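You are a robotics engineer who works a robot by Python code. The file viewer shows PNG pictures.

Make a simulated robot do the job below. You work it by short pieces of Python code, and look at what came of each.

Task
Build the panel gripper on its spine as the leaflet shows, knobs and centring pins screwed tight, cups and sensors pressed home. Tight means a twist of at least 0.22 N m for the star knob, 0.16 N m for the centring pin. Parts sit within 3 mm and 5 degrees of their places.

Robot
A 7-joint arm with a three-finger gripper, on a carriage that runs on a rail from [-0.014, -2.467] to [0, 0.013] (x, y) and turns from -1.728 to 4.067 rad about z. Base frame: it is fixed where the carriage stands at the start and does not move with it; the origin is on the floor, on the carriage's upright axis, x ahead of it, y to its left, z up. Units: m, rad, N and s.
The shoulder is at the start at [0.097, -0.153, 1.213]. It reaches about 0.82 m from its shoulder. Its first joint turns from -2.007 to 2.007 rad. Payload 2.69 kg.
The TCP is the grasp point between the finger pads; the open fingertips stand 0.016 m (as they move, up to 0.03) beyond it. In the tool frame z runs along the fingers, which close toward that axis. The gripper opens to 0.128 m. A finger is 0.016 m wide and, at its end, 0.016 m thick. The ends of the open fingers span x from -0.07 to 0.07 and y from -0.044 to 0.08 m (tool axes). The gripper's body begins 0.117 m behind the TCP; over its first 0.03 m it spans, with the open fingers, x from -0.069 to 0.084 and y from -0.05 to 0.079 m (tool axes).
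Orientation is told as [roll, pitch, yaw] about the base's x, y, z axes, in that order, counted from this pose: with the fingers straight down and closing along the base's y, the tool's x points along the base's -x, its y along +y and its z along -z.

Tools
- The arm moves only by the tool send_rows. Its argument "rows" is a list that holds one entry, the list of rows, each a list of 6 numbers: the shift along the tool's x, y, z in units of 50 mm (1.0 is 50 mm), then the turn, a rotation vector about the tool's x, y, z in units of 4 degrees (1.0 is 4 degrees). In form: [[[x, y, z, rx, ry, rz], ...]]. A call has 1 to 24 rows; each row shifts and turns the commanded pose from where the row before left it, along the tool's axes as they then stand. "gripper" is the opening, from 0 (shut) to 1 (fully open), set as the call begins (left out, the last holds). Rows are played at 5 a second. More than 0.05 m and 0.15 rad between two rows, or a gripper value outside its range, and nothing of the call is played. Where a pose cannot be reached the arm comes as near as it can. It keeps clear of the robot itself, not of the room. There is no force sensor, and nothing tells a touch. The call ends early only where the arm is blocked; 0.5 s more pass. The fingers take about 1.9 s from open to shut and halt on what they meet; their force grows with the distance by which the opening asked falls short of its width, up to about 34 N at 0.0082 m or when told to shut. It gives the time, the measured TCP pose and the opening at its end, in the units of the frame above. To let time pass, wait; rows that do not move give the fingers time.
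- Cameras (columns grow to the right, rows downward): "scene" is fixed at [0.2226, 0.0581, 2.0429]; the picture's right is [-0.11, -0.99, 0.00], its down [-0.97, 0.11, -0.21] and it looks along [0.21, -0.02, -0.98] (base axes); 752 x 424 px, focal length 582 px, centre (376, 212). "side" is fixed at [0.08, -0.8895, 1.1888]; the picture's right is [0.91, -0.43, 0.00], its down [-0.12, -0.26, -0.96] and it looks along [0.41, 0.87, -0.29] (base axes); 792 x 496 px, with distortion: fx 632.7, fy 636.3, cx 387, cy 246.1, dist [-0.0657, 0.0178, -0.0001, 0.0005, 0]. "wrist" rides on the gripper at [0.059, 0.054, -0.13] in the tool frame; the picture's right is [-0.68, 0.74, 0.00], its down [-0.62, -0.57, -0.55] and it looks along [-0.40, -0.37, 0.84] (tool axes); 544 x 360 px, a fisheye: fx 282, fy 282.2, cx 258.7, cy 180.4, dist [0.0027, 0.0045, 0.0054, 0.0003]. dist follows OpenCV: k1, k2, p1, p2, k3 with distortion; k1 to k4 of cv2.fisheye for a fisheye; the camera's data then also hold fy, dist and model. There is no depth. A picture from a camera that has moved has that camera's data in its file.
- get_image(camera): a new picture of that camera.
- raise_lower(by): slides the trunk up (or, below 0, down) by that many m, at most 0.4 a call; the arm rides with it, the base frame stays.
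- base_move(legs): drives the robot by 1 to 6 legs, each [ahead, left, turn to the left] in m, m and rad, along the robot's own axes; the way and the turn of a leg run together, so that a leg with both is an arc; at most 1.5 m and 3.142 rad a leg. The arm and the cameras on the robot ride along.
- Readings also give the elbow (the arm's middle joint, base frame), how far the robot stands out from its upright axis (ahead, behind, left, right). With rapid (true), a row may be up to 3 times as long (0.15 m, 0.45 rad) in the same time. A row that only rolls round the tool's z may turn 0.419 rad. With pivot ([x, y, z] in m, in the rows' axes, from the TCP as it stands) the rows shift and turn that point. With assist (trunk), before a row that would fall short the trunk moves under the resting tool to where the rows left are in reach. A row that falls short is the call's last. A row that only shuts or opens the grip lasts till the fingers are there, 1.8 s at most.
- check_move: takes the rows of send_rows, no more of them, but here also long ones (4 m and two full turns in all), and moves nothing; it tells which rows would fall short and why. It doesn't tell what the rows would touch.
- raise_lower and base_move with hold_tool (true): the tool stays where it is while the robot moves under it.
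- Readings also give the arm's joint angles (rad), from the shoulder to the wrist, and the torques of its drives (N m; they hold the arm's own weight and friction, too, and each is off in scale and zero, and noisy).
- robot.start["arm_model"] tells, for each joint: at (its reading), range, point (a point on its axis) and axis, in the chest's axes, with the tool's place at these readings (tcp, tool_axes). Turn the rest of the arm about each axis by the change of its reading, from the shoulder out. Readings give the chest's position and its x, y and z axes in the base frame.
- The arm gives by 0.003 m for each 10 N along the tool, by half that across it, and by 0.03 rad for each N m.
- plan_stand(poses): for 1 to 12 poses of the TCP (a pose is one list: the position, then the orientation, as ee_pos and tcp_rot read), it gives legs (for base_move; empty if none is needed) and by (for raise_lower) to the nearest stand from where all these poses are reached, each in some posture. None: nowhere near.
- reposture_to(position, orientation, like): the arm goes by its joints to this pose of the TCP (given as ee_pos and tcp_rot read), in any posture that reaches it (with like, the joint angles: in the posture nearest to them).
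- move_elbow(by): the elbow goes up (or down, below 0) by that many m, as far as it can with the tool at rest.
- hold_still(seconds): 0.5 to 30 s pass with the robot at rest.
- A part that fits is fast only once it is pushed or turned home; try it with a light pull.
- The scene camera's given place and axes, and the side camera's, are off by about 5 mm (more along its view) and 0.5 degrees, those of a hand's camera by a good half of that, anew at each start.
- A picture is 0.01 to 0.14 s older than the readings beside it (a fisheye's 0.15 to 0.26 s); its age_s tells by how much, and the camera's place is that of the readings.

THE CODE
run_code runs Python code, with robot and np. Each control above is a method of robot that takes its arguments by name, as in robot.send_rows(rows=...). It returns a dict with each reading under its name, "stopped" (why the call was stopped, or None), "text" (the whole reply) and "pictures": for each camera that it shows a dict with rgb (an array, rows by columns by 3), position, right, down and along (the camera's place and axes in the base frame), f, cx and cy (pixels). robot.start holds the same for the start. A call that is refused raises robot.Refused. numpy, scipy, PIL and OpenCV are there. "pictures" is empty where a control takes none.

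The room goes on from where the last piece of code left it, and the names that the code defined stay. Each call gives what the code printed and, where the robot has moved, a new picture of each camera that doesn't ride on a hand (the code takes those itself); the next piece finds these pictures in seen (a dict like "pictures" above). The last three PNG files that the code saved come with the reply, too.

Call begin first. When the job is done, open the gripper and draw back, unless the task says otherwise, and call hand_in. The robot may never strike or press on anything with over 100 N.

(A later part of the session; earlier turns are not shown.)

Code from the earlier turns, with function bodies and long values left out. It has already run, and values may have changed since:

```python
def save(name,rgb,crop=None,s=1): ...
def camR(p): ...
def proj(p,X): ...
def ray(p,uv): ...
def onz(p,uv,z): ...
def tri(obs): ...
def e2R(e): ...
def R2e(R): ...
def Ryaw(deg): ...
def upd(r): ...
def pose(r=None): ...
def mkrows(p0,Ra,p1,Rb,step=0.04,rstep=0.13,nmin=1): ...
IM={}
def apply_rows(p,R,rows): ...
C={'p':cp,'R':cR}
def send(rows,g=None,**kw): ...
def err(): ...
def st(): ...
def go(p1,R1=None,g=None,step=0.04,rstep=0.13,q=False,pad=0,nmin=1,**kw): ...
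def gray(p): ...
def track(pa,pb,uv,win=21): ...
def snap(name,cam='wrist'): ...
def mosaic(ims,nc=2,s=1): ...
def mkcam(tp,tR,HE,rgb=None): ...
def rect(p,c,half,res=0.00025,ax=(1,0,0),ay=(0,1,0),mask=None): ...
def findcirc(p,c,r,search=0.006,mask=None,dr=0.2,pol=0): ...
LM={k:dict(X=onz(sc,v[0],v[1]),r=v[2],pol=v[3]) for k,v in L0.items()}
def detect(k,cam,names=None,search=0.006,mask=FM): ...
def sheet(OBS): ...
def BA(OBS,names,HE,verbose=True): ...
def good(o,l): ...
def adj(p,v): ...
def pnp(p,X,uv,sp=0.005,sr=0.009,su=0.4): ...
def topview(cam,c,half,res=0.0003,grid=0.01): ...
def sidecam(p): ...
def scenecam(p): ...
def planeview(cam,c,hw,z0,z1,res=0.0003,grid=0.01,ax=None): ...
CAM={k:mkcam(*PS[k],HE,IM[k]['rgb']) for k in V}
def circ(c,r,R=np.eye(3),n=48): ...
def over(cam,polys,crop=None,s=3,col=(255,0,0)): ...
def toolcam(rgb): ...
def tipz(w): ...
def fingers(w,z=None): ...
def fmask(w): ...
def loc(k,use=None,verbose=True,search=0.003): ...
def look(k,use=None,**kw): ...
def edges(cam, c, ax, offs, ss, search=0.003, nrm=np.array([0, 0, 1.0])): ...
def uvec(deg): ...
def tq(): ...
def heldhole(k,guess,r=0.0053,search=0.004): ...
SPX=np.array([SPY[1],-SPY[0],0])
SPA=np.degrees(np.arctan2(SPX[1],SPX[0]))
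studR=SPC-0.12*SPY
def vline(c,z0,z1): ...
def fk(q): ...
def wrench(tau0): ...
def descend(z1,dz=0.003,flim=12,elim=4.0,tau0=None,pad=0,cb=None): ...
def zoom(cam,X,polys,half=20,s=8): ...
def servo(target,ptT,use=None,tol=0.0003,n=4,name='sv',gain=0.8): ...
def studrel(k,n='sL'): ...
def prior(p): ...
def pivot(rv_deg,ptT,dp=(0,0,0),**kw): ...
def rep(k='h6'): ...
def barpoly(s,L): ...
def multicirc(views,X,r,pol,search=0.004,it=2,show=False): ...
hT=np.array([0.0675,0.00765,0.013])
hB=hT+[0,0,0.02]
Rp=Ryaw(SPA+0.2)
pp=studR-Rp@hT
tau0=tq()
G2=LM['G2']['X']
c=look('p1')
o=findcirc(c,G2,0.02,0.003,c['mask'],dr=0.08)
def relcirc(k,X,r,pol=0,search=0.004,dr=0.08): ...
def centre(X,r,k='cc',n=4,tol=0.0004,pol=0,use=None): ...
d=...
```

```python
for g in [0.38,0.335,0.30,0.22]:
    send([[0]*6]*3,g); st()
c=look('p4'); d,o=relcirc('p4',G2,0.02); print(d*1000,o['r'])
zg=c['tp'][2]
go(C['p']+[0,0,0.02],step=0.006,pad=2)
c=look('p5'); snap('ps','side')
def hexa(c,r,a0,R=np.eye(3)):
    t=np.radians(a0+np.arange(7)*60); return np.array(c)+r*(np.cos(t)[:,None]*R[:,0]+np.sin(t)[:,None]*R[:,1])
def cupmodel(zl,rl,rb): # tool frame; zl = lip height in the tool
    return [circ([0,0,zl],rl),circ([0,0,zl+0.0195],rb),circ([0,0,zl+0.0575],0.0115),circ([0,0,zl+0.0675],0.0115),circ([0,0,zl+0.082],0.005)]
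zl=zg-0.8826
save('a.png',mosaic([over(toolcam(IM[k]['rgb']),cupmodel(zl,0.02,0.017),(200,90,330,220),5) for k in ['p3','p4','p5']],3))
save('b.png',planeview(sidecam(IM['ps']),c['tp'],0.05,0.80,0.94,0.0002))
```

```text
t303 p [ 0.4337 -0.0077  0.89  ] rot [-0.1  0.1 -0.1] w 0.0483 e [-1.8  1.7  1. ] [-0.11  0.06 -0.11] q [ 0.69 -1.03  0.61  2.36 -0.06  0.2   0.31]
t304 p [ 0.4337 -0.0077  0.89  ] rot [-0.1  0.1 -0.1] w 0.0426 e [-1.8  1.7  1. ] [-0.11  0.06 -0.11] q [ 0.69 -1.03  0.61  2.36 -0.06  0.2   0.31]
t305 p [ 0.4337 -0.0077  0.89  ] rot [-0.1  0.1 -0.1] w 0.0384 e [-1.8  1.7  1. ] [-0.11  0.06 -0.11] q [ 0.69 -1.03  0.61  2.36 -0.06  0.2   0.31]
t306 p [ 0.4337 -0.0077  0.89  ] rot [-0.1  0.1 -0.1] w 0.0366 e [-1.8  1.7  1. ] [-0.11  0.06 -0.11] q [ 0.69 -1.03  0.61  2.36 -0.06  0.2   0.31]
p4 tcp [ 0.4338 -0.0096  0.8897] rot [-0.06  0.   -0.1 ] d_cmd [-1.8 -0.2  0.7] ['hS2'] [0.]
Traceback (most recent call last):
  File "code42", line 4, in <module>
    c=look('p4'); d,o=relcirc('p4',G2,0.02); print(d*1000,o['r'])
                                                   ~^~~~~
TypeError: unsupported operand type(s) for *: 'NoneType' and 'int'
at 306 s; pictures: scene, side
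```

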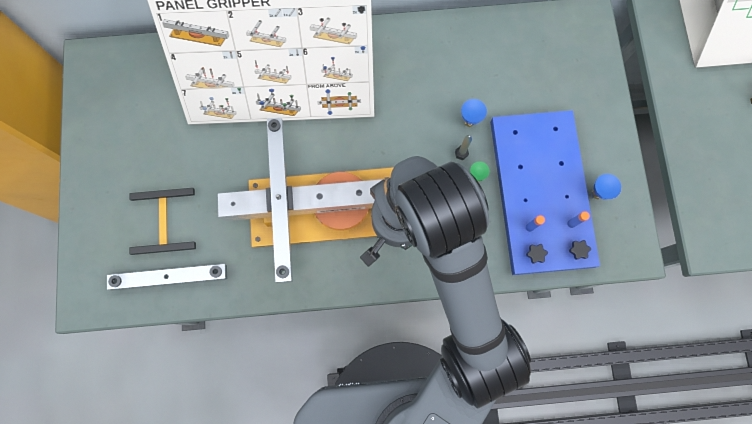

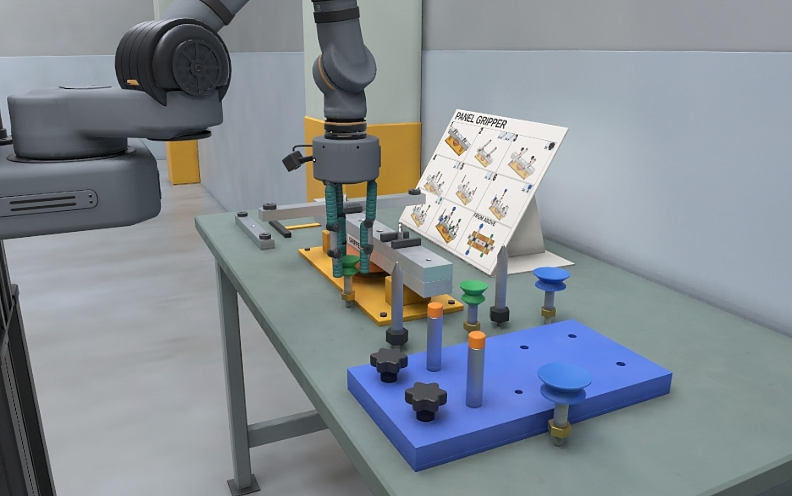

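```python
zg=CAM['p4']['tp'][2]
go(C['p']+[0,0,0.02],step=0.006,pad=2)
c=look('p5'); snap('ps','side')
def hexa(c,r,a0,R=np.eye(3)):
    t=np.radians(a0+np.arange(7)*60); return np.array(c)+r*(np.cos(t)[:,None]*R[:,0]+np.sin(t)[:,None]*R[:,1])
def cupmodel(zl,rl,rb): # tool frame; zl = lip height in the tool
    return [circ([0,0,zl],rl),circ([0,0,zl+0.0195],rb),circ([0,0,zl+0.0575],0.0115),circ([0,0,zl+0.0675],0.0115),circ([0,0,zl+0.082],0.005)]
zl=zg-0.8826
save('a.png',mosaic([over(toolcam(IM[k]['rgb']),cupmodel(zl,0.02,0.017),(200,90,330,220),4) for k in ['p3','p4','p5']],3))
save('b.png',planeview(sidecam(IM['ps']),c['tp'],0.05,0.80,0.94,0.0002))
```

```text
t308 p [ 0.4353 -0.0088  0.9084] rot [-0.1  0.1 -0.2] w 0.0366 e [-0.2  0.6 -0.6] [-0.11  0.06 -0.23] q [ 0.68 -1.02  0.53  2.36 -0.08  0.28  0.28]
p5 tcp [ 0.4347 -0.0093  0.9087] rot [-0.06  0.   -0.14] d_cmd [-0.9  0.1 -0.3] ['hS2'] [0.]
at 308 s; pictures: scene, side, a.png, b.png
```

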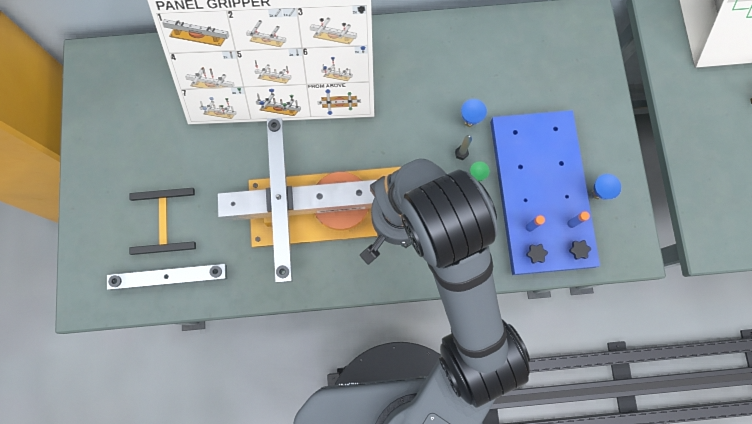

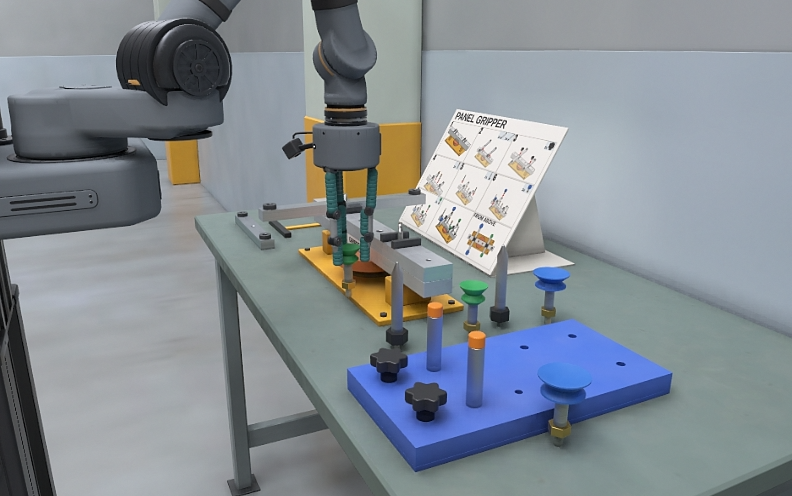

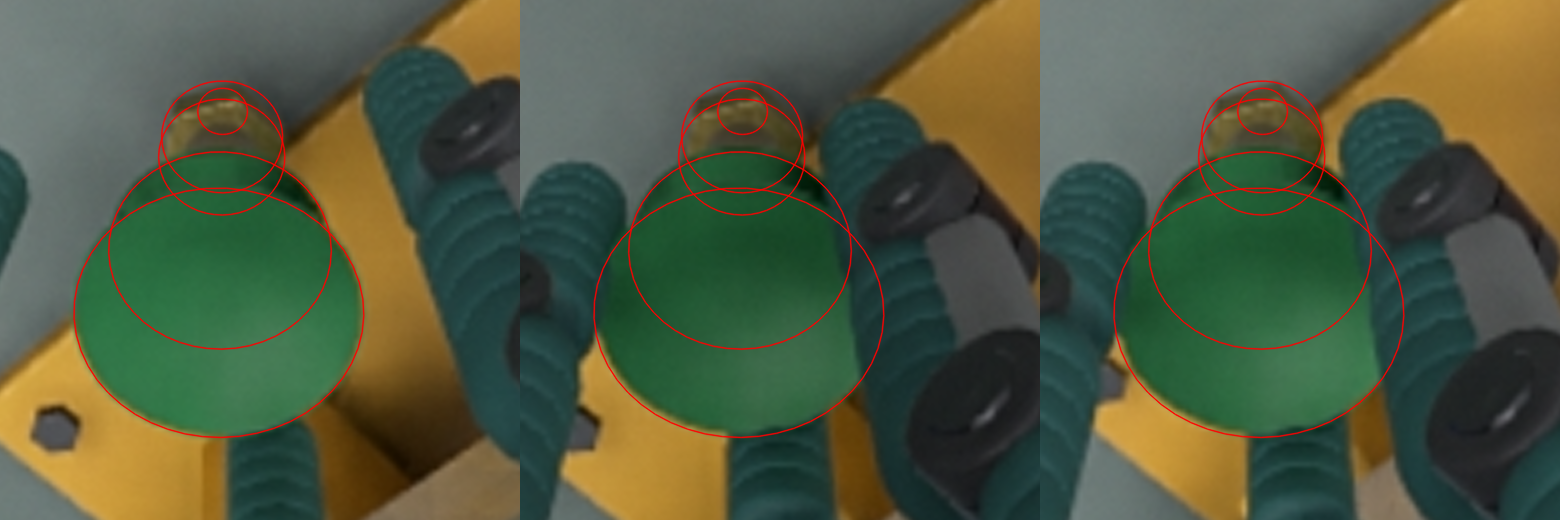

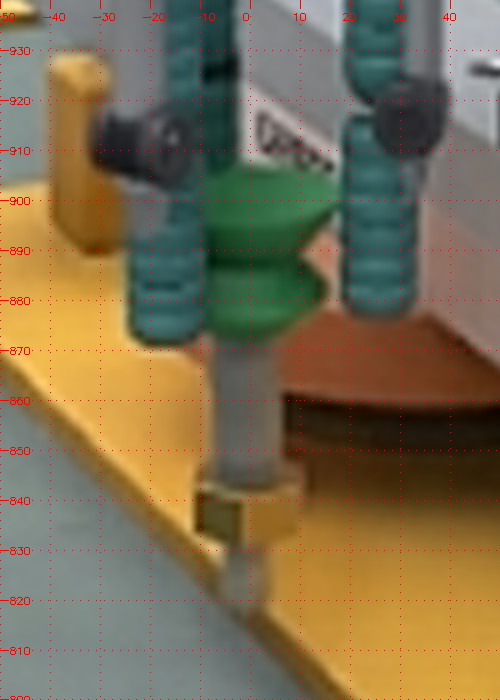

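```python
tipT=np.array([0,0,0.0895])
T3=LM['t3']['X']
go(np.r_[C['p'][:2],1.05],step=0.025,q=True)
go([T3[0],T3[1],1.05],0,step=0.03,pad=1)
go([T3[0],T3[1],0.945],step=0.02,pad=2); c=look('q1')
go([T3[0],T3[1],0.923],step=0.01,pad=2)
c=servo(T3,tipT,n=6,gain=0.7); c=look('q2'); snap('qs','side')
save('a.png',mosaic([over(CAM[k],[circ(T3,0.0054)],None,1.5) for k in ['q1','q2']],2))
save('b.png',planeview(sidecam(IM['qs']),T3,0.05,0.81,0.95,0.0002))
```

```text
t312 p [ 0.5621 -0.2967  1.0513] rot [-0.1  0.1 -0.1] w 0.0366 e [-1.2 -0.5  1.3] [-0.11  0.06 -0.11] q [ 0.82 -0.38  0.66  1.28 -0.41  1.42 -0.83]
t314 p [ 0.5605 -0.2983  0.9467] rot [-0.1 -0.1 -0.1] w 0.0366 e [-2.8 -2.1  1.7] [-0.11 -0.06 -0.11] q [ 0.89 -0.48  0.82  1.42 -0.28  1.04 -0.69]
q1 tcp [ 0.5603 -0.2993  0.9472] rot [-0.1  -0.02 -0.12] d_cmd [-3.  -3.1  2.2] ['t3', 't5', 't6'] [0.1 0.  0.2]
t315 p [ 0.5601 -0.2968  0.9241] rot [-0.1 -0.1 -0.1] w 0.0366 e [-3.2 -0.6  1.1] [-0.11 -0.06 -0.11] q [ 0.9  -0.49  0.87  1.44 -0.26  0.97 -0.66]
  servo [3.49 1.35 0.  ] z 0.8348 [-0.05 -0.04 -0.11]
  servo [0.66 0.67 0.  ] z 0.8350 [-0.04  0.03 -0.16]
  servo [-0.17 -0.35  0.  ] z 0.8346 [-0.08  0.02 -0.14]
  servo [ 0.42 -0.4   0.  ] z 0.8339 [-0.07  0.02 -0.08]
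  servo [-0.37 -0.2   0.  ] z 0.8339 [-0.07  0.04 -0.14]
  servo [ 0.23 -0.29  0.  ] z 0.8337 [-0.05  0.01 -0.1 ]
q2 tcp [ 0.563  -0.2958  0.9232] rot [-0.05  0.01 -0.1 ] d_cmd [-3.  -0.4  0.2] ['t5', 't6'] [0. 0.]
at 319 s; pictures: scene, side, a.png, b.png
```

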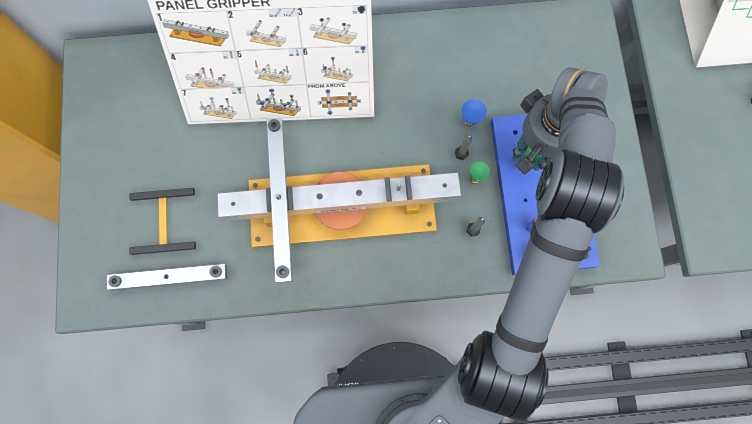

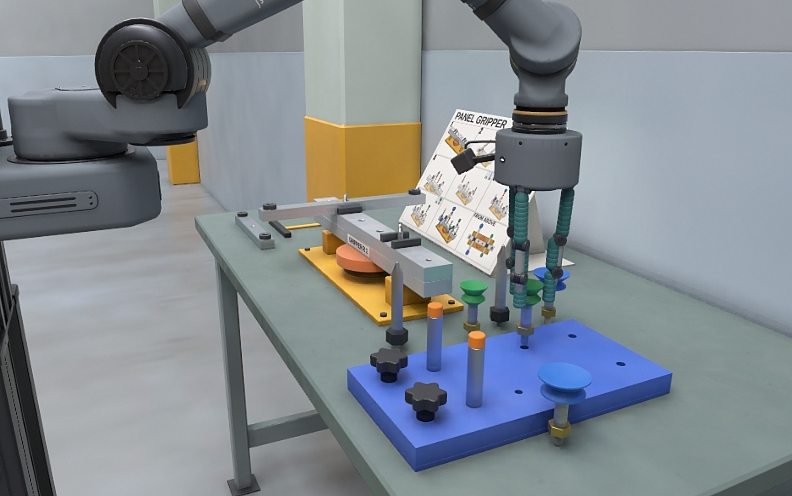

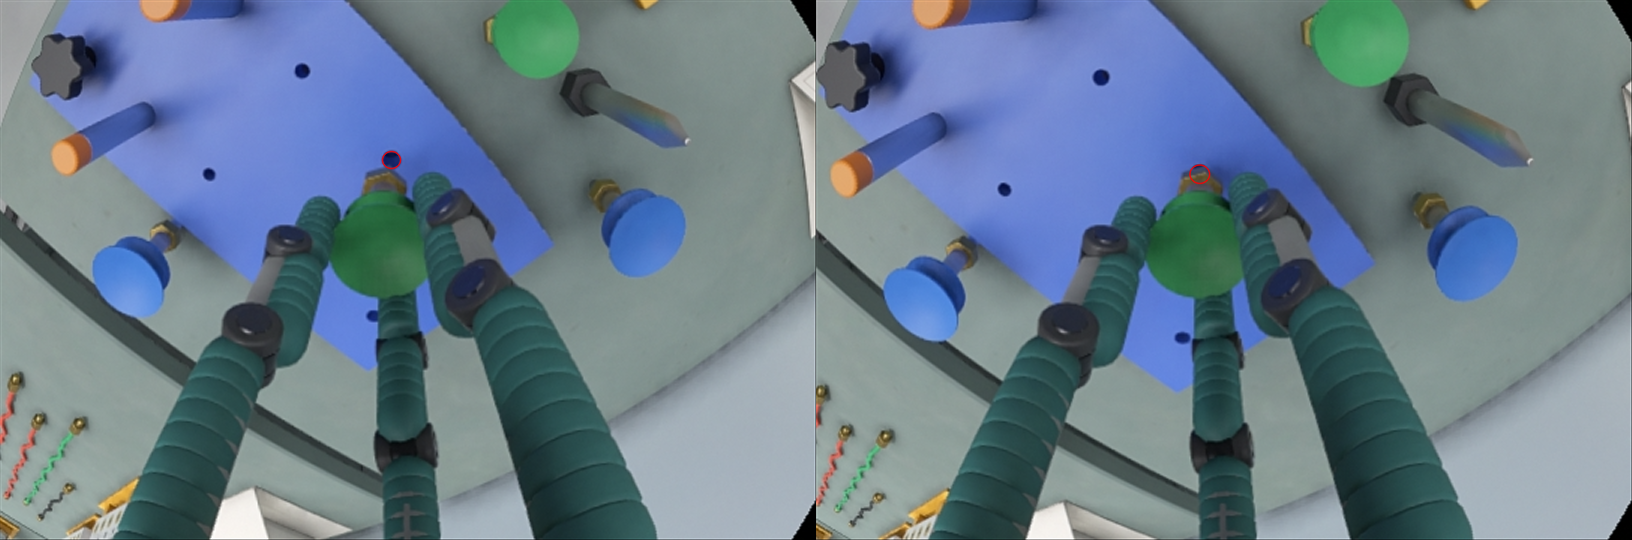

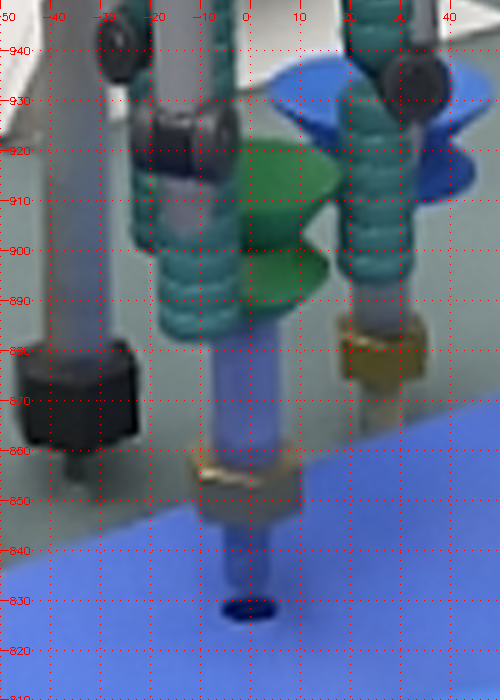

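```python
def mkrep(target,ptT,k='ins'):
    def f():
        c=look(k,verbose=False); d=c['tp']+c['tR']@ptT-target; print('      rel',(d*1000).round(2)); return d
    return f
go(C['p']+[0.0003,-0.0005,-0.002],pad=1); tau0=tq()
ok=descend(0.9015,0.002,tau0=tau0,flim=5,elim=3.5,cb=mkrep(T3,tipT))
snap('qs','side'); save('b.png',planeview(sidecam(IM['qs']),T3,0.05,0.81,0.95,0.0002))
```

```text
t319 p [ 0.5642 -0.2954  0.9217] rot [-0.1  0.1 -0.1] w 0.0366 e [-2.2  0.5  0.7] [-0.11  0.06 -0.11] q [ 0.89 -0.48  0.88  1.43 -0.26  0.97 -0.66]
z 0.9190 e [-2.8  0.   0.3] a [-0.1  0.1 -0.2] F [-0.1 -0.4 -0.3] Mz -0.04 w 0.0366
      rel [-0.3  -0.03  2.06]
z 0.9170 e [-2.8  0.7  1.4] a [-0.1  0.1 -0.2] F [-0.1 -0.3 -0.2] Mz -0.03 w 0.0366
      rel [-0.09  0.24  0.91]
z 0.9150 e [-2.7  0.3  0.6] a [-0.1  0.1 -0.2] F [ 0.3 -0.3 -1.2] Mz -0.01 w 0.0366
      rel [-0.15 -0.09 -0.93]
z 0.9130 e [-2.1  1.2  2.4] a [-0.1  0.1 -0.1] F [-0.1 -0.2 -0.7] Mz -0.02 w 0.0366
      rel [-0.2   0.04 -2.64]
z 0.9110 e [-4.3 -0.6  1.7] a [-0.1  0.1 -0.1] F [ 0.3 -0.2 -1.2] Mz -0.05 w 0.0366
      rel [-0.31 -0.03 -5.43]
z 0.9090 e [-3.1 -0.4  1. ] a [-0.1  0.1 -0.1] F [-0.3 -0.1 -0.4] Mz -0.02 w 0.0366
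      rel [-0.04 -0.26 -7.55]
z 0.9070 e [-1.8  0.6  0.7] a [-0.1  0.1 -0.1] F [ 0.6 -0.4 -0.9] Mz -0.06 w 0.0366
      rel [  0.11   0.64 -10.04]
z 0.9050 e [-1.8  1.5  1. ] a [-0.1  0.1 -0.2] F [-0.  -0.2 -1.2] Mz -0.11 w 0.0366
      rel [ -0.03   0.04 -11.29]
z 0.9030 e [-3.2  0.5  0.3] a [-0.1  0.1 -0.2] F [ 0.4 -0.2 -1.4] Mz -0.05 w 0.0366
      rel [  0.73  -0.51 -12.97]
z 0.9015 e [-2.2  0.3  0.2] a [-0.1  0.1 -0.1] F [ 0.4 -0.1 -0.9] Mz -0.01 w 0.0366
      rel [  0.76  -0.25 -14.32]
at 324 s; pictures: scene, side, b.png
```

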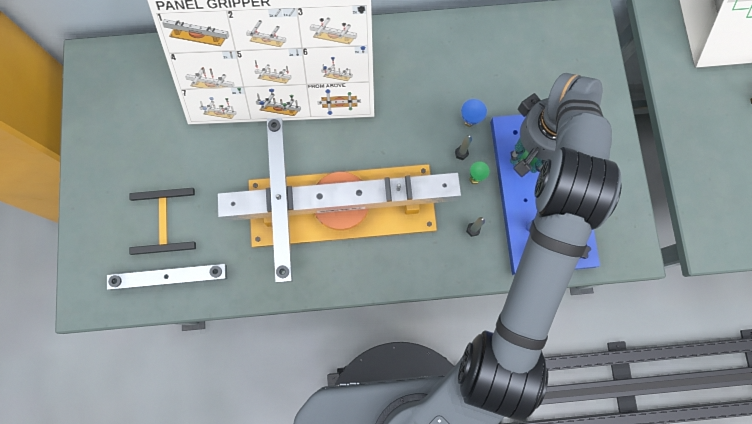

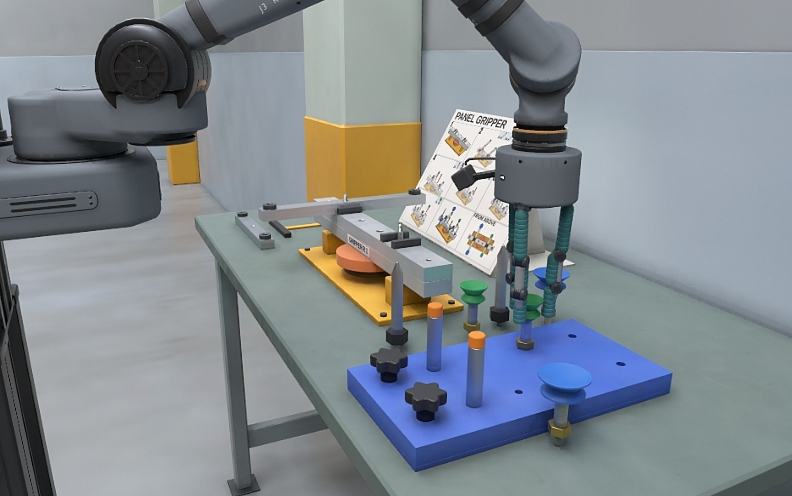

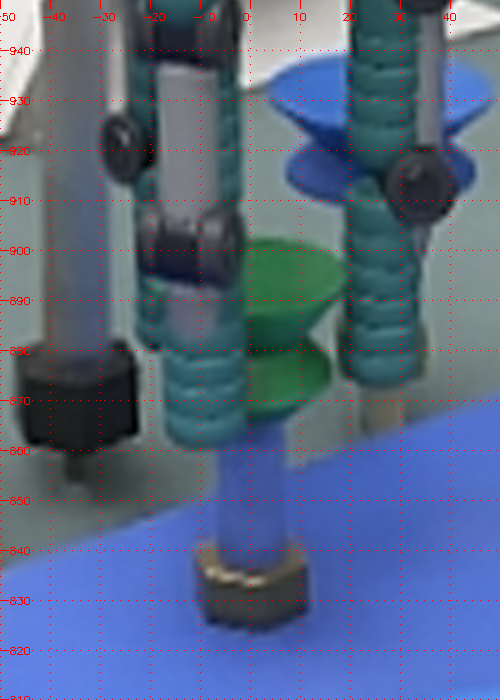

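```python
send([[0]*6]*3,0.31); send([[0]*6]*3,0.5)
go(C['p']+[0,0,0.04],step=0.012,q=True); go(np.r_[C['p'][:2],1.01],step=0.03,q=True)
go([0.48,0.10,1.01],-40,q=True); go([0.391,0.41,1.0],-90.2,g=0.52,q=True)
go([0.391,0.41,0.89],step=0.03,pad=3)
c=look('m7'); o=findcirc(c,[0.3987,0.478,0.8205],0.0053,0.006,c['mask'],pol=1); print(o['X'],o['r'],o['rms'])
ed=edges(c,o['X'],uvec(90),[-0.015,0.015],np.arange(-0.08,0.08,0.004)); print(ed)
assert o['rms']<0.25 and abs(o['r']-0.0053)<0.0004
Rg=Ryaw(-90+(ed[0][1]+ed[1][1])/2+0.15); pg=o['X']-0.068*Rg[:,0]-0.008*Rg[:,1]; pg[2]=0.833
go([pg[0],pg[1],0.86],Rg,step=0.015,pad=1); go(pg,step=0.008,pad=2)
c1=look('m8',[]); h=heldhole('m8',[0.068,0.008,0.0125])
assert np.linalg.norm(h[:2]-[0.068,0.008])<0.003
for g in [0.42,0.36,0.3,0.0]:
    send([[0]*6]*3,g)
st(); c2=look('m9',[]); zrel=c2['tp'][2]-0.8205; print(zrel)
go(C['p']+[0,0,0.03],step=0.008,pad=2)
c3=look('m10',[])
hT=heldhole('m10',[0.068,0.008,zrel]); hB=hT+[0,0,0.02]
save('a.png',mosaic([c['rgb'] for c in (c1,c3)],2,1.5))
```

```text
t335 p [0.3903 0.411  0.8901] rot [  0.    0.  -90.4] w 0.067 e [-0.7  1.   0.1] [-0.   -0.   -0.16] q [-0.25 -0.88  0.87  1.62 -0.2   0.76  2.5 ]
m7 tcp [0.3903 0.4097 0.8906] rot [ -0.03   0.02 -90.28] d_cmd [-0.7 -0.3  0.6] [] []
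[0.3998 0.4784 0.8205] 0.005230877204142621 0.09633543262451463
[(np.float64(-15.22), np.float64(-0.05), 28, 0.09), (np.float64(15.26), np.float64(-0.01), 38, 0.11)]
t336 p [0.3901 0.4111 0.8603] rot [ -0.1   0.  -90.4] w 0.067 e [-1.9  0.7  0.3] [ 0.    0.11 -0.48] q [-0.25 -0.88  0.96  1.6  -0.18  0.68  2.52]
t338 p [0.3897 0.4108 0.8337] rot [  0.    0.  -90.4] w 0.067 e [-2.3  0.4  0.7] [ 0.    0.   -0.48] q [-0.25 -0.87  1.02  1.58 -0.16  0.62  2.54]
m8 tcp [0.3903 0.4104 0.8337] rot [ -0.02  -0.01 -90.31] d_cmd [-1.6 -0.   0.7] [] []
m8 hole in tool [67.047   8.8914 12.5   ] r 5.32 rms 0.09 frac 1.00
  edges [(np.float64(-15.07), np.float64(-0.1), 37, 0.07), (np.float64(15.0), np.float64(-0.16), 28, 0.06)]
t342 p [0.3899 0.4106 0.8337] rot [  0.1  -0.1 -90. ] w 0.0452 e [-2.1  0.2  0.7] [-0.06 -0.11 -0.13] q [-0.25 -0.88  1.02  1.58 -0.16  0.62  2.54]
m9 tcp [0.3903 0.4102 0.8334] rot [  0.08  -0.02 -89.97] d_cmd [-1.6 -0.2  0.4] [] []
0.012879862779441975
t343 p [0.3898 0.4088 0.8651] rot [  0.    0.1 -89.9] w 0.0452 e [-2.2 -1.6  2.1] [ 0.06  0.   -0.02] q [-0.25 -0.88  0.94  1.61 -0.18  0.68  2.52]
m10 tcp [0.3905 0.4089 0.8643] rot [  0.01   0.04 -89.91] d_cmd [-1.4 -1.5  1.3] [] []
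m10 hole in tool [68.1164  8.0684 12.8799] r 5.42 rms 0.07 frac 1.00
  edges [(np.float64(-15.2), np.float64(0.17), 36, 0.05), (np.float64(15.04), np.float64(0.18), 28, 0.06)]
at 343 s; pictures: scene, side, a.png
```

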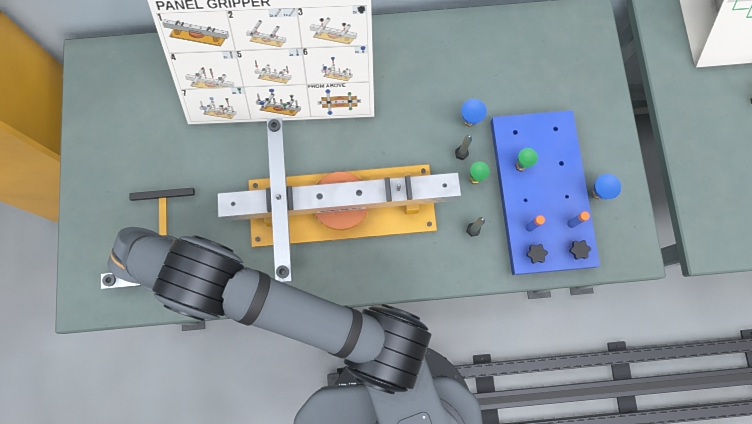

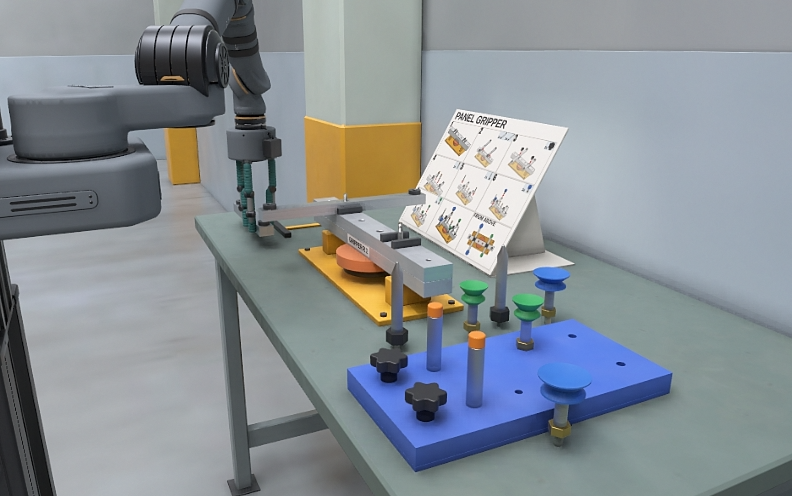

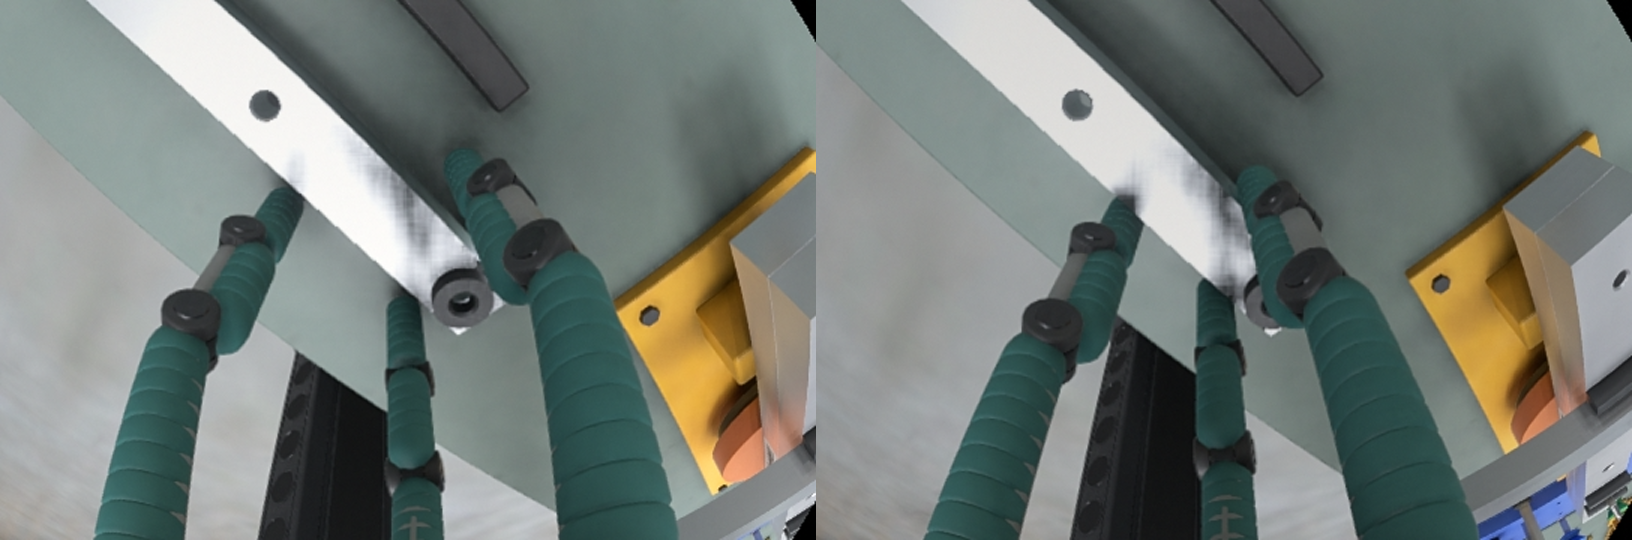

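```python
C['p']=C['p']+[-0.0018,0,0.0005]
go([0.39,0.43,1.005],step=0.025,q=True)
go([0.54,0.33,1.005],-30,step=0.025,rstep=0.09,q=True)
Rp=Ryaw(SPA+0.3); pp=studR-Rp@hT
go([pp[0],pp[1],1.005],Rp,step=0.025,rstep=0.09,pad=2)
go([pp[0],pp[1],0.973],step=0.01,pad=3)
c=servo(studR,hB,n=4,gain=0.7); tau0=tq()
ok=descend(0.957,0.004,tau0=tau0,flim=5,elim=3.5)
def tapin(target,ptT,zup,zdown,zin,n=8,k='ins'):
    base=C['p'].copy(); pat=[(0,0),(0,0),(0,0),(-.6,0),(0,.6),(.6,0),(0,-.6),(-.6,.6),(.6,.6),(.6,-.6),(-.6,-.6),(0,0)]
    for i in range(n):
        go(np.r_[base[:2],zup],q=True,pad=1)
        go(np.r_[base[:2],zdown],q=True,step=0.002,pad=1)
        c=look(k,verbose=False); d=(c['tp']+c['tR']@ptT-target); print(' tap',i,(d*1000).round(2),wrench(tau0).round(1),np.degrees(R2e(c['tR'])).round(2))
        if d[2]<zin: print(' in'); return True
        go(np.r_[base[:2],zup],q=True)
        base[:2]-=0.7*(d[:2]-np.array(pat[(i+1)%12])*1e-3)
    return False
if ok:
    c=servo(studR,hB,n=3,gain=0.7)
    ok=tapin(studR,hB,0.957,0.950,0.0185)
```

```text
t352 p [ 0.5893 -0.0301  1.0041] rot [-0.2 -0.1 -0.7] w 0.0448 e [ 1.2 -1.  -0.9] [-0.17 -0.11 -0.6 ] q [ 0.47 -0.58  0.57  1.66 -0.29  1.06 -0.16]
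t353 p [ 0.5871 -0.0276  0.974 ] rot [-0.1 -0.1 -0.2] w 0.0448 e [-1.   1.5  1. ] [-0.11 -0.06 -0.14] q [ 0.48 -0.59  0.63  1.7  -0.26  0.95 -0.13]
  servo [-0.09 -0.02  0.  ] z 0.9412 [-0.07 -0.   -0.19]
z 0.9690 e [0.6 0.2 1.4] a [-0.1 -0.1 -0.1] F [ 0.1 -0.2 -0.2] Mz -0.05 w 0.0448
z 0.9650 e [-0.6  1.5  1.3] a [-0.1 -0.1 -0.1] F [-0.4 -0.1  1.5] Mz 0.03 w 0.0448
z 0.9610 e [-0.   1.2 -0.1] a [-0.1 -0.1 -0.1] F [ 0.1  0.1 -0.6] Mz -0.02 w 0.0448
z 0.9570 e [-0.4  1.   1.3] a [-0.1 -0.1 -0.1] F [-0.1 -0.   0.6] Mz -0.01 w 0.0448
  servo [0.27 0.83 0.  ] z 0.9263 [-0.08 -0.03 -0.16]
  servo [-0.39 -0.1   0.  ] z 0.9240 [-0.11 -0.05 -0.16]
  servo [-0.05  0.02  0.  ] z 0.9241 [-0.11 -0.04 -0.17]
 tap 0 [-0.64  1.13 21.59] [-0.1 -0.6  7.1 -0. ] [-0.06  0.52 -0.26]
 tap 1 [-0.54 -0.15 21.47] [ 0.8  1.  10.7 -0. ] [ 0.09  0.68 -0.26]
 tap 2 [ 0.54 -0.59 21.29] [ 0.6  1.9  8.8 -0.2] [ 0.21  0.74 -0.44]
 tap 3 [-0.52  0.04 22.14] [ 1.5  1.4 10.4 -0.1] [ 0.17  0.7  -0.44]
 tap 4 [-0.41  0.19 21.14] [ 1.1  0.1  8.3 -0. ] [ 0.09  0.58 -0.43]
 tap 5 [-0.57 -0.14 18.94] [-0.  -0.2 -0.3 -0. ] [-0.02  0.06 -0.26]
 tap 6 [ 0.64 -0.58 17.58] [-0.6  0.   0.4 -0. ] [-0.01  0.07 -0.25]
 in
at 372 s; pictures: scene, side
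```

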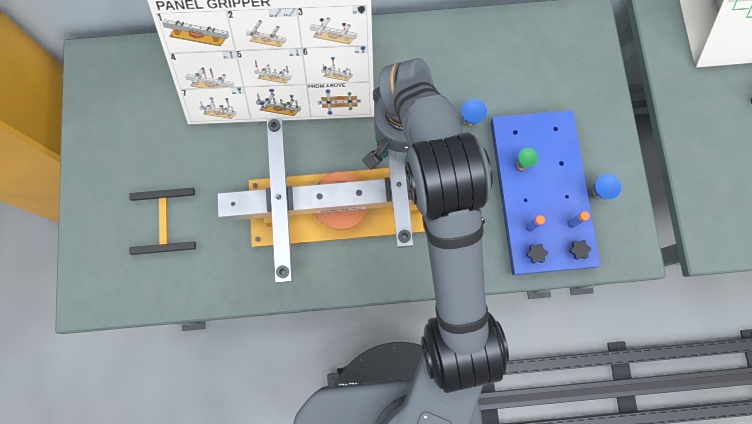

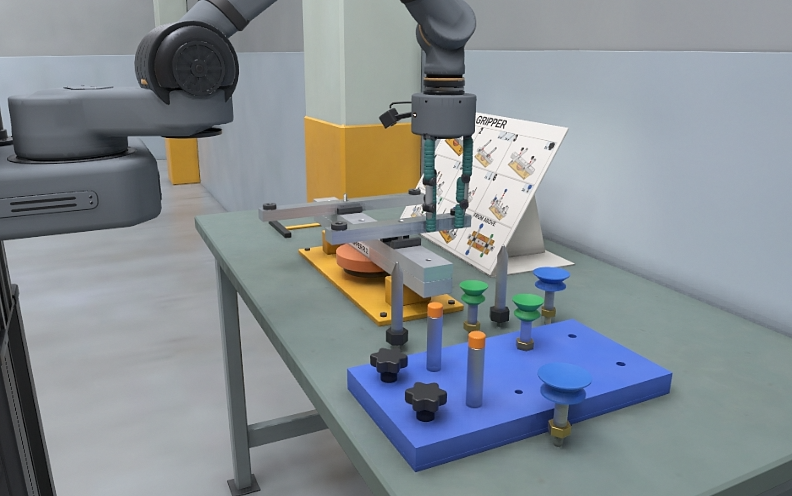

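```python
go(C['p']+[-0.0005,0.0003,-0.001],q=True)
ok=descend(0.9295,0.002,tau0=tau0,flim=9,elim=4,cb=mkrep(studR,hB))
save('a.png',over(CAM['ins'],[circ(studR+[0,0,0.034],0.003)],(60,0,320,200),4))
```

```text
z 0.9470 e [-1.6  1.3  0.5] a [ 0.   0.1 -0.2] F [0.2 0.1 0.7] Mz 0.01 w 0.0448
      rel [ 0.43 -0.72 15.77]
z 0.9450 e [-0.6 -0.4  1.1] a [ 0.   0.1 -0.2] F [-1.5 -0.1  0.7] Mz 0.04 w 0.0448
      rel [ 0.4  -0.38 13.2 ]
z 0.9430 e [-0.2 -0.5  1.7] a [ 0.   0.1 -0.2] F [-0.5 -0.1  2. ] Mz 0.04 w 0.0448
      rel [ 0.9   0.15 11.77]
z 0.9410 e [ 0.4  0.  -0.4] a [ 0.   0.1 -0.2] F [-0.3 -0.3  1. ] Mz 0.02 w 0.0448
      rel [1.11 0.66 8.68]
z 0.9390 e [-1.2  0.1  2.5] a [ 0.   0.1 -0.2] F [-0.6 -0.1  1.7] Mz 0.06 w 0.0448
      rel [ 0.05 -0.03  8.71]
z 0.9370 e [-2.2 -0.3  1. ] a [ 0.   0.1 -0.2] F [-0.5 -0.3  1.8] Mz 0.03 w 0.0448
      rel [-0.59 -0.11  5.98]
z 0.9350 e [-1.  -0.7  1.8] a [ 0.   0.1 -0.2] F [-0.2 -0.1  1.1] Mz 0.05 w 0.0448
      rel [-0.5  -0.78  4.31]
z 0.9330 e [-1.7  0.2  1.1] a [ 0.   0.1 -0.2] F [ 0.1 -0.2  0. ] Mz -0.03 w 0.0448
      rel [-0.56 -0.02  1.57]
z 0.9310 e [-1.7  0.2  3.1] a [ 0.   0.1 -0.2] F [ 0.6 -0.4  4.2] Mz -0.04 w 0.0448
      rel [-0.55 -0.01  1.56]
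z 0.9295 e [-1.6  0.2  4.3] a [ 0.1  0.5 -0.2] F [ 0.1 -0.3  8.9] Mz -0.06 w 0.0448
      rel [-0.03  0.81  1.31]
contact
at 377 s; pictures: scene, side, a.png
```

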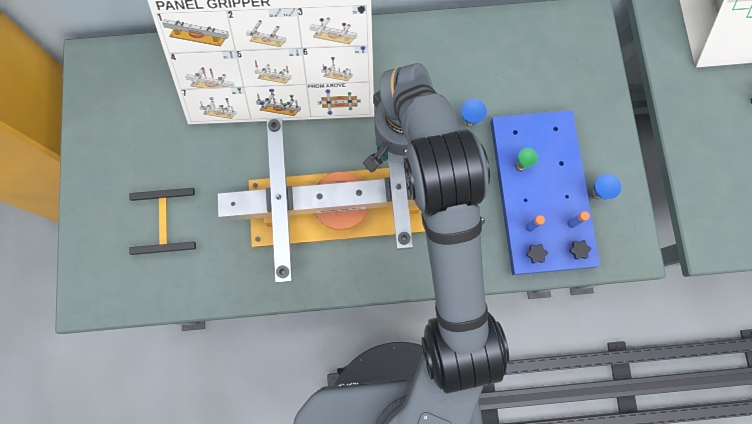

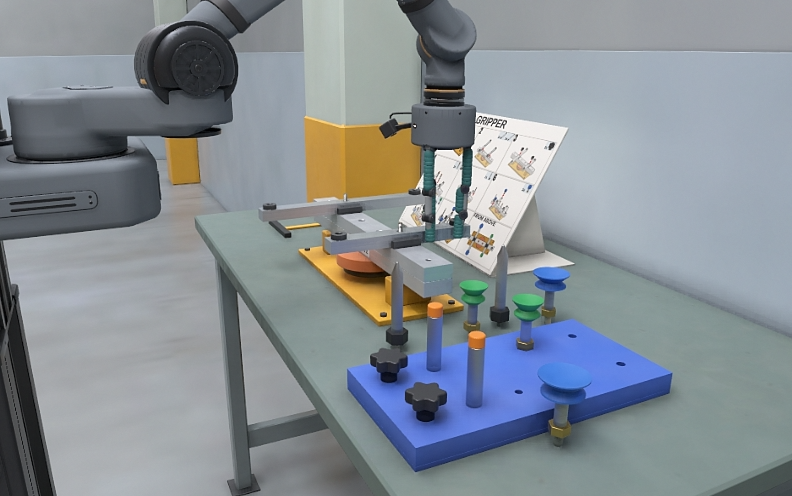

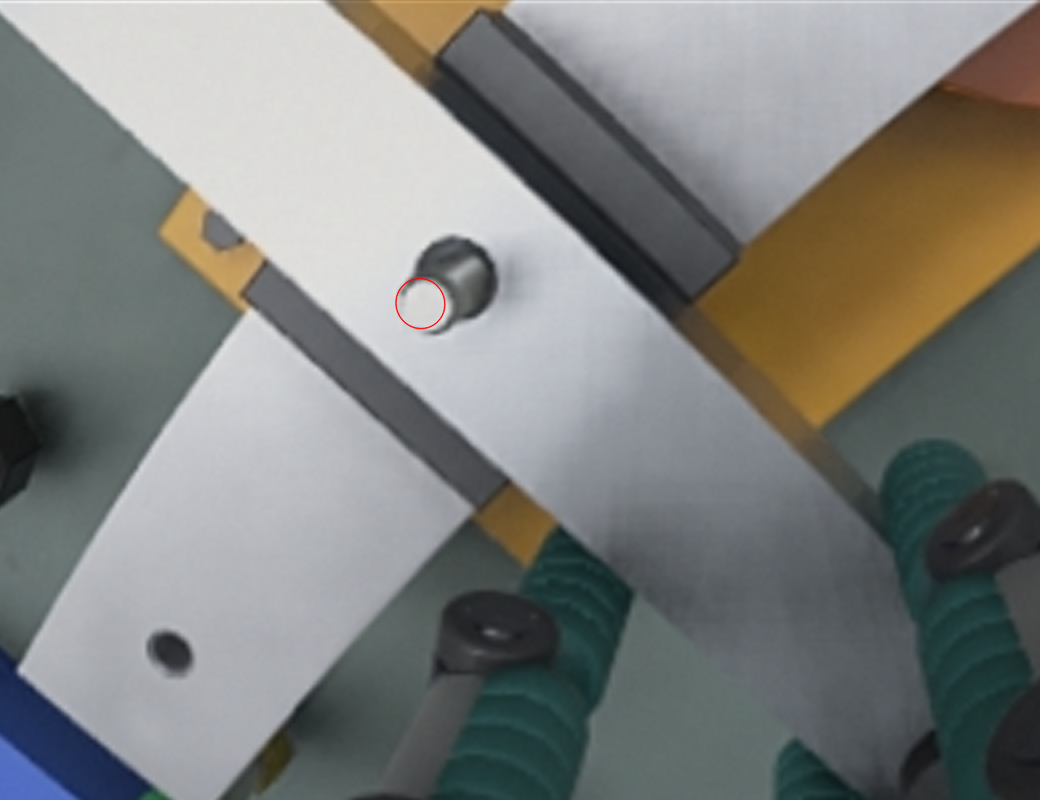

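```python
go(C['p']+[-0.0005,0,0.003],q=True,pad=1)
send([[0]*6]*3,0.35); send([[0]*6]*3,0.43); st()
go(C['p']+[0,0,0.03],step=0.01,q=True); go([0.53,-0.02,1.0],-47,g=0.6,pad=3)
c=look('k3'); print(edges(c,studR+[0,0,0.02],SPX,[-0.015,0.015],np.r_[np.arange(-0.09,-0.03,0.003),np.arange(0.03,0.09,0.003)]))
go([0.42,-0.22,1.0],-20,q=True); go([0.368,-0.295,0.97],0,g=0.5,pad=3)
c2=look('kn1')
save('a.png',over(c,[barpoly(studR,0.123)],None,2))
save('b.png',mosaic([topview(cc,[0.368,-0.295,0.857],0.04,0.0002) for cc in (c2,CAM['v20'],CAM['v18'])]+[topview(cc,[0.368,-0.385,0.857],0.04,0.0002) for cc in (c2,CAM['v19'],CAM['v18'])],3))
```

```text
t380 p [ 0.5873 -0.0284  0.9344] rot [ 0.1 -0.1 -0.3] w 0.0551 e [-1.3  0.2  1.9] [ 0.11 -0.12 -0.26] q [ 0.48 -0.59  0.71  1.74 -0.21  0.8  -0.09]
t383 p [ 0.5294 -0.0183  0.9993] rot [  0.    0.1 -47.2] w 0.0764 e [-0.6  1.7 -0.7] [ 0.04  0.04 -0.15] q [ 0.47 -0.62  0.42  1.97 -0.23  0.88  0.75]
k3 tcp [ 0.5299 -0.0189  0.9998] rot [  0.     0.03 -47.08] d_cmd [-0.1  1.1 -0.2] ['hS2'] [0.]
[(np.float64(-15.08), np.float64(0.33), 11, 0.04), (np.float64(15.32), np.float64(0.0), 25, 0.09)]
t387 p [ 0.3673 -0.2946  0.9691] rot [-0.2 -0.1 -0.3] w 0.0643 e [-0.7  0.4 -0.9] [-0.17 -0.11 -0.29] q [ 1.15 -0.6   0.37  2.24 -0.16  0.62 -0.71]
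kn1 tcp [ 0.3674 -0.295   0.9688] rot [-0.06 -0.03 -0.18] d_cmd [-0.6  0.  -1.2] ['t4'] [0.1]
at 387 s; pictures: scene, side, a.png, b.png
```

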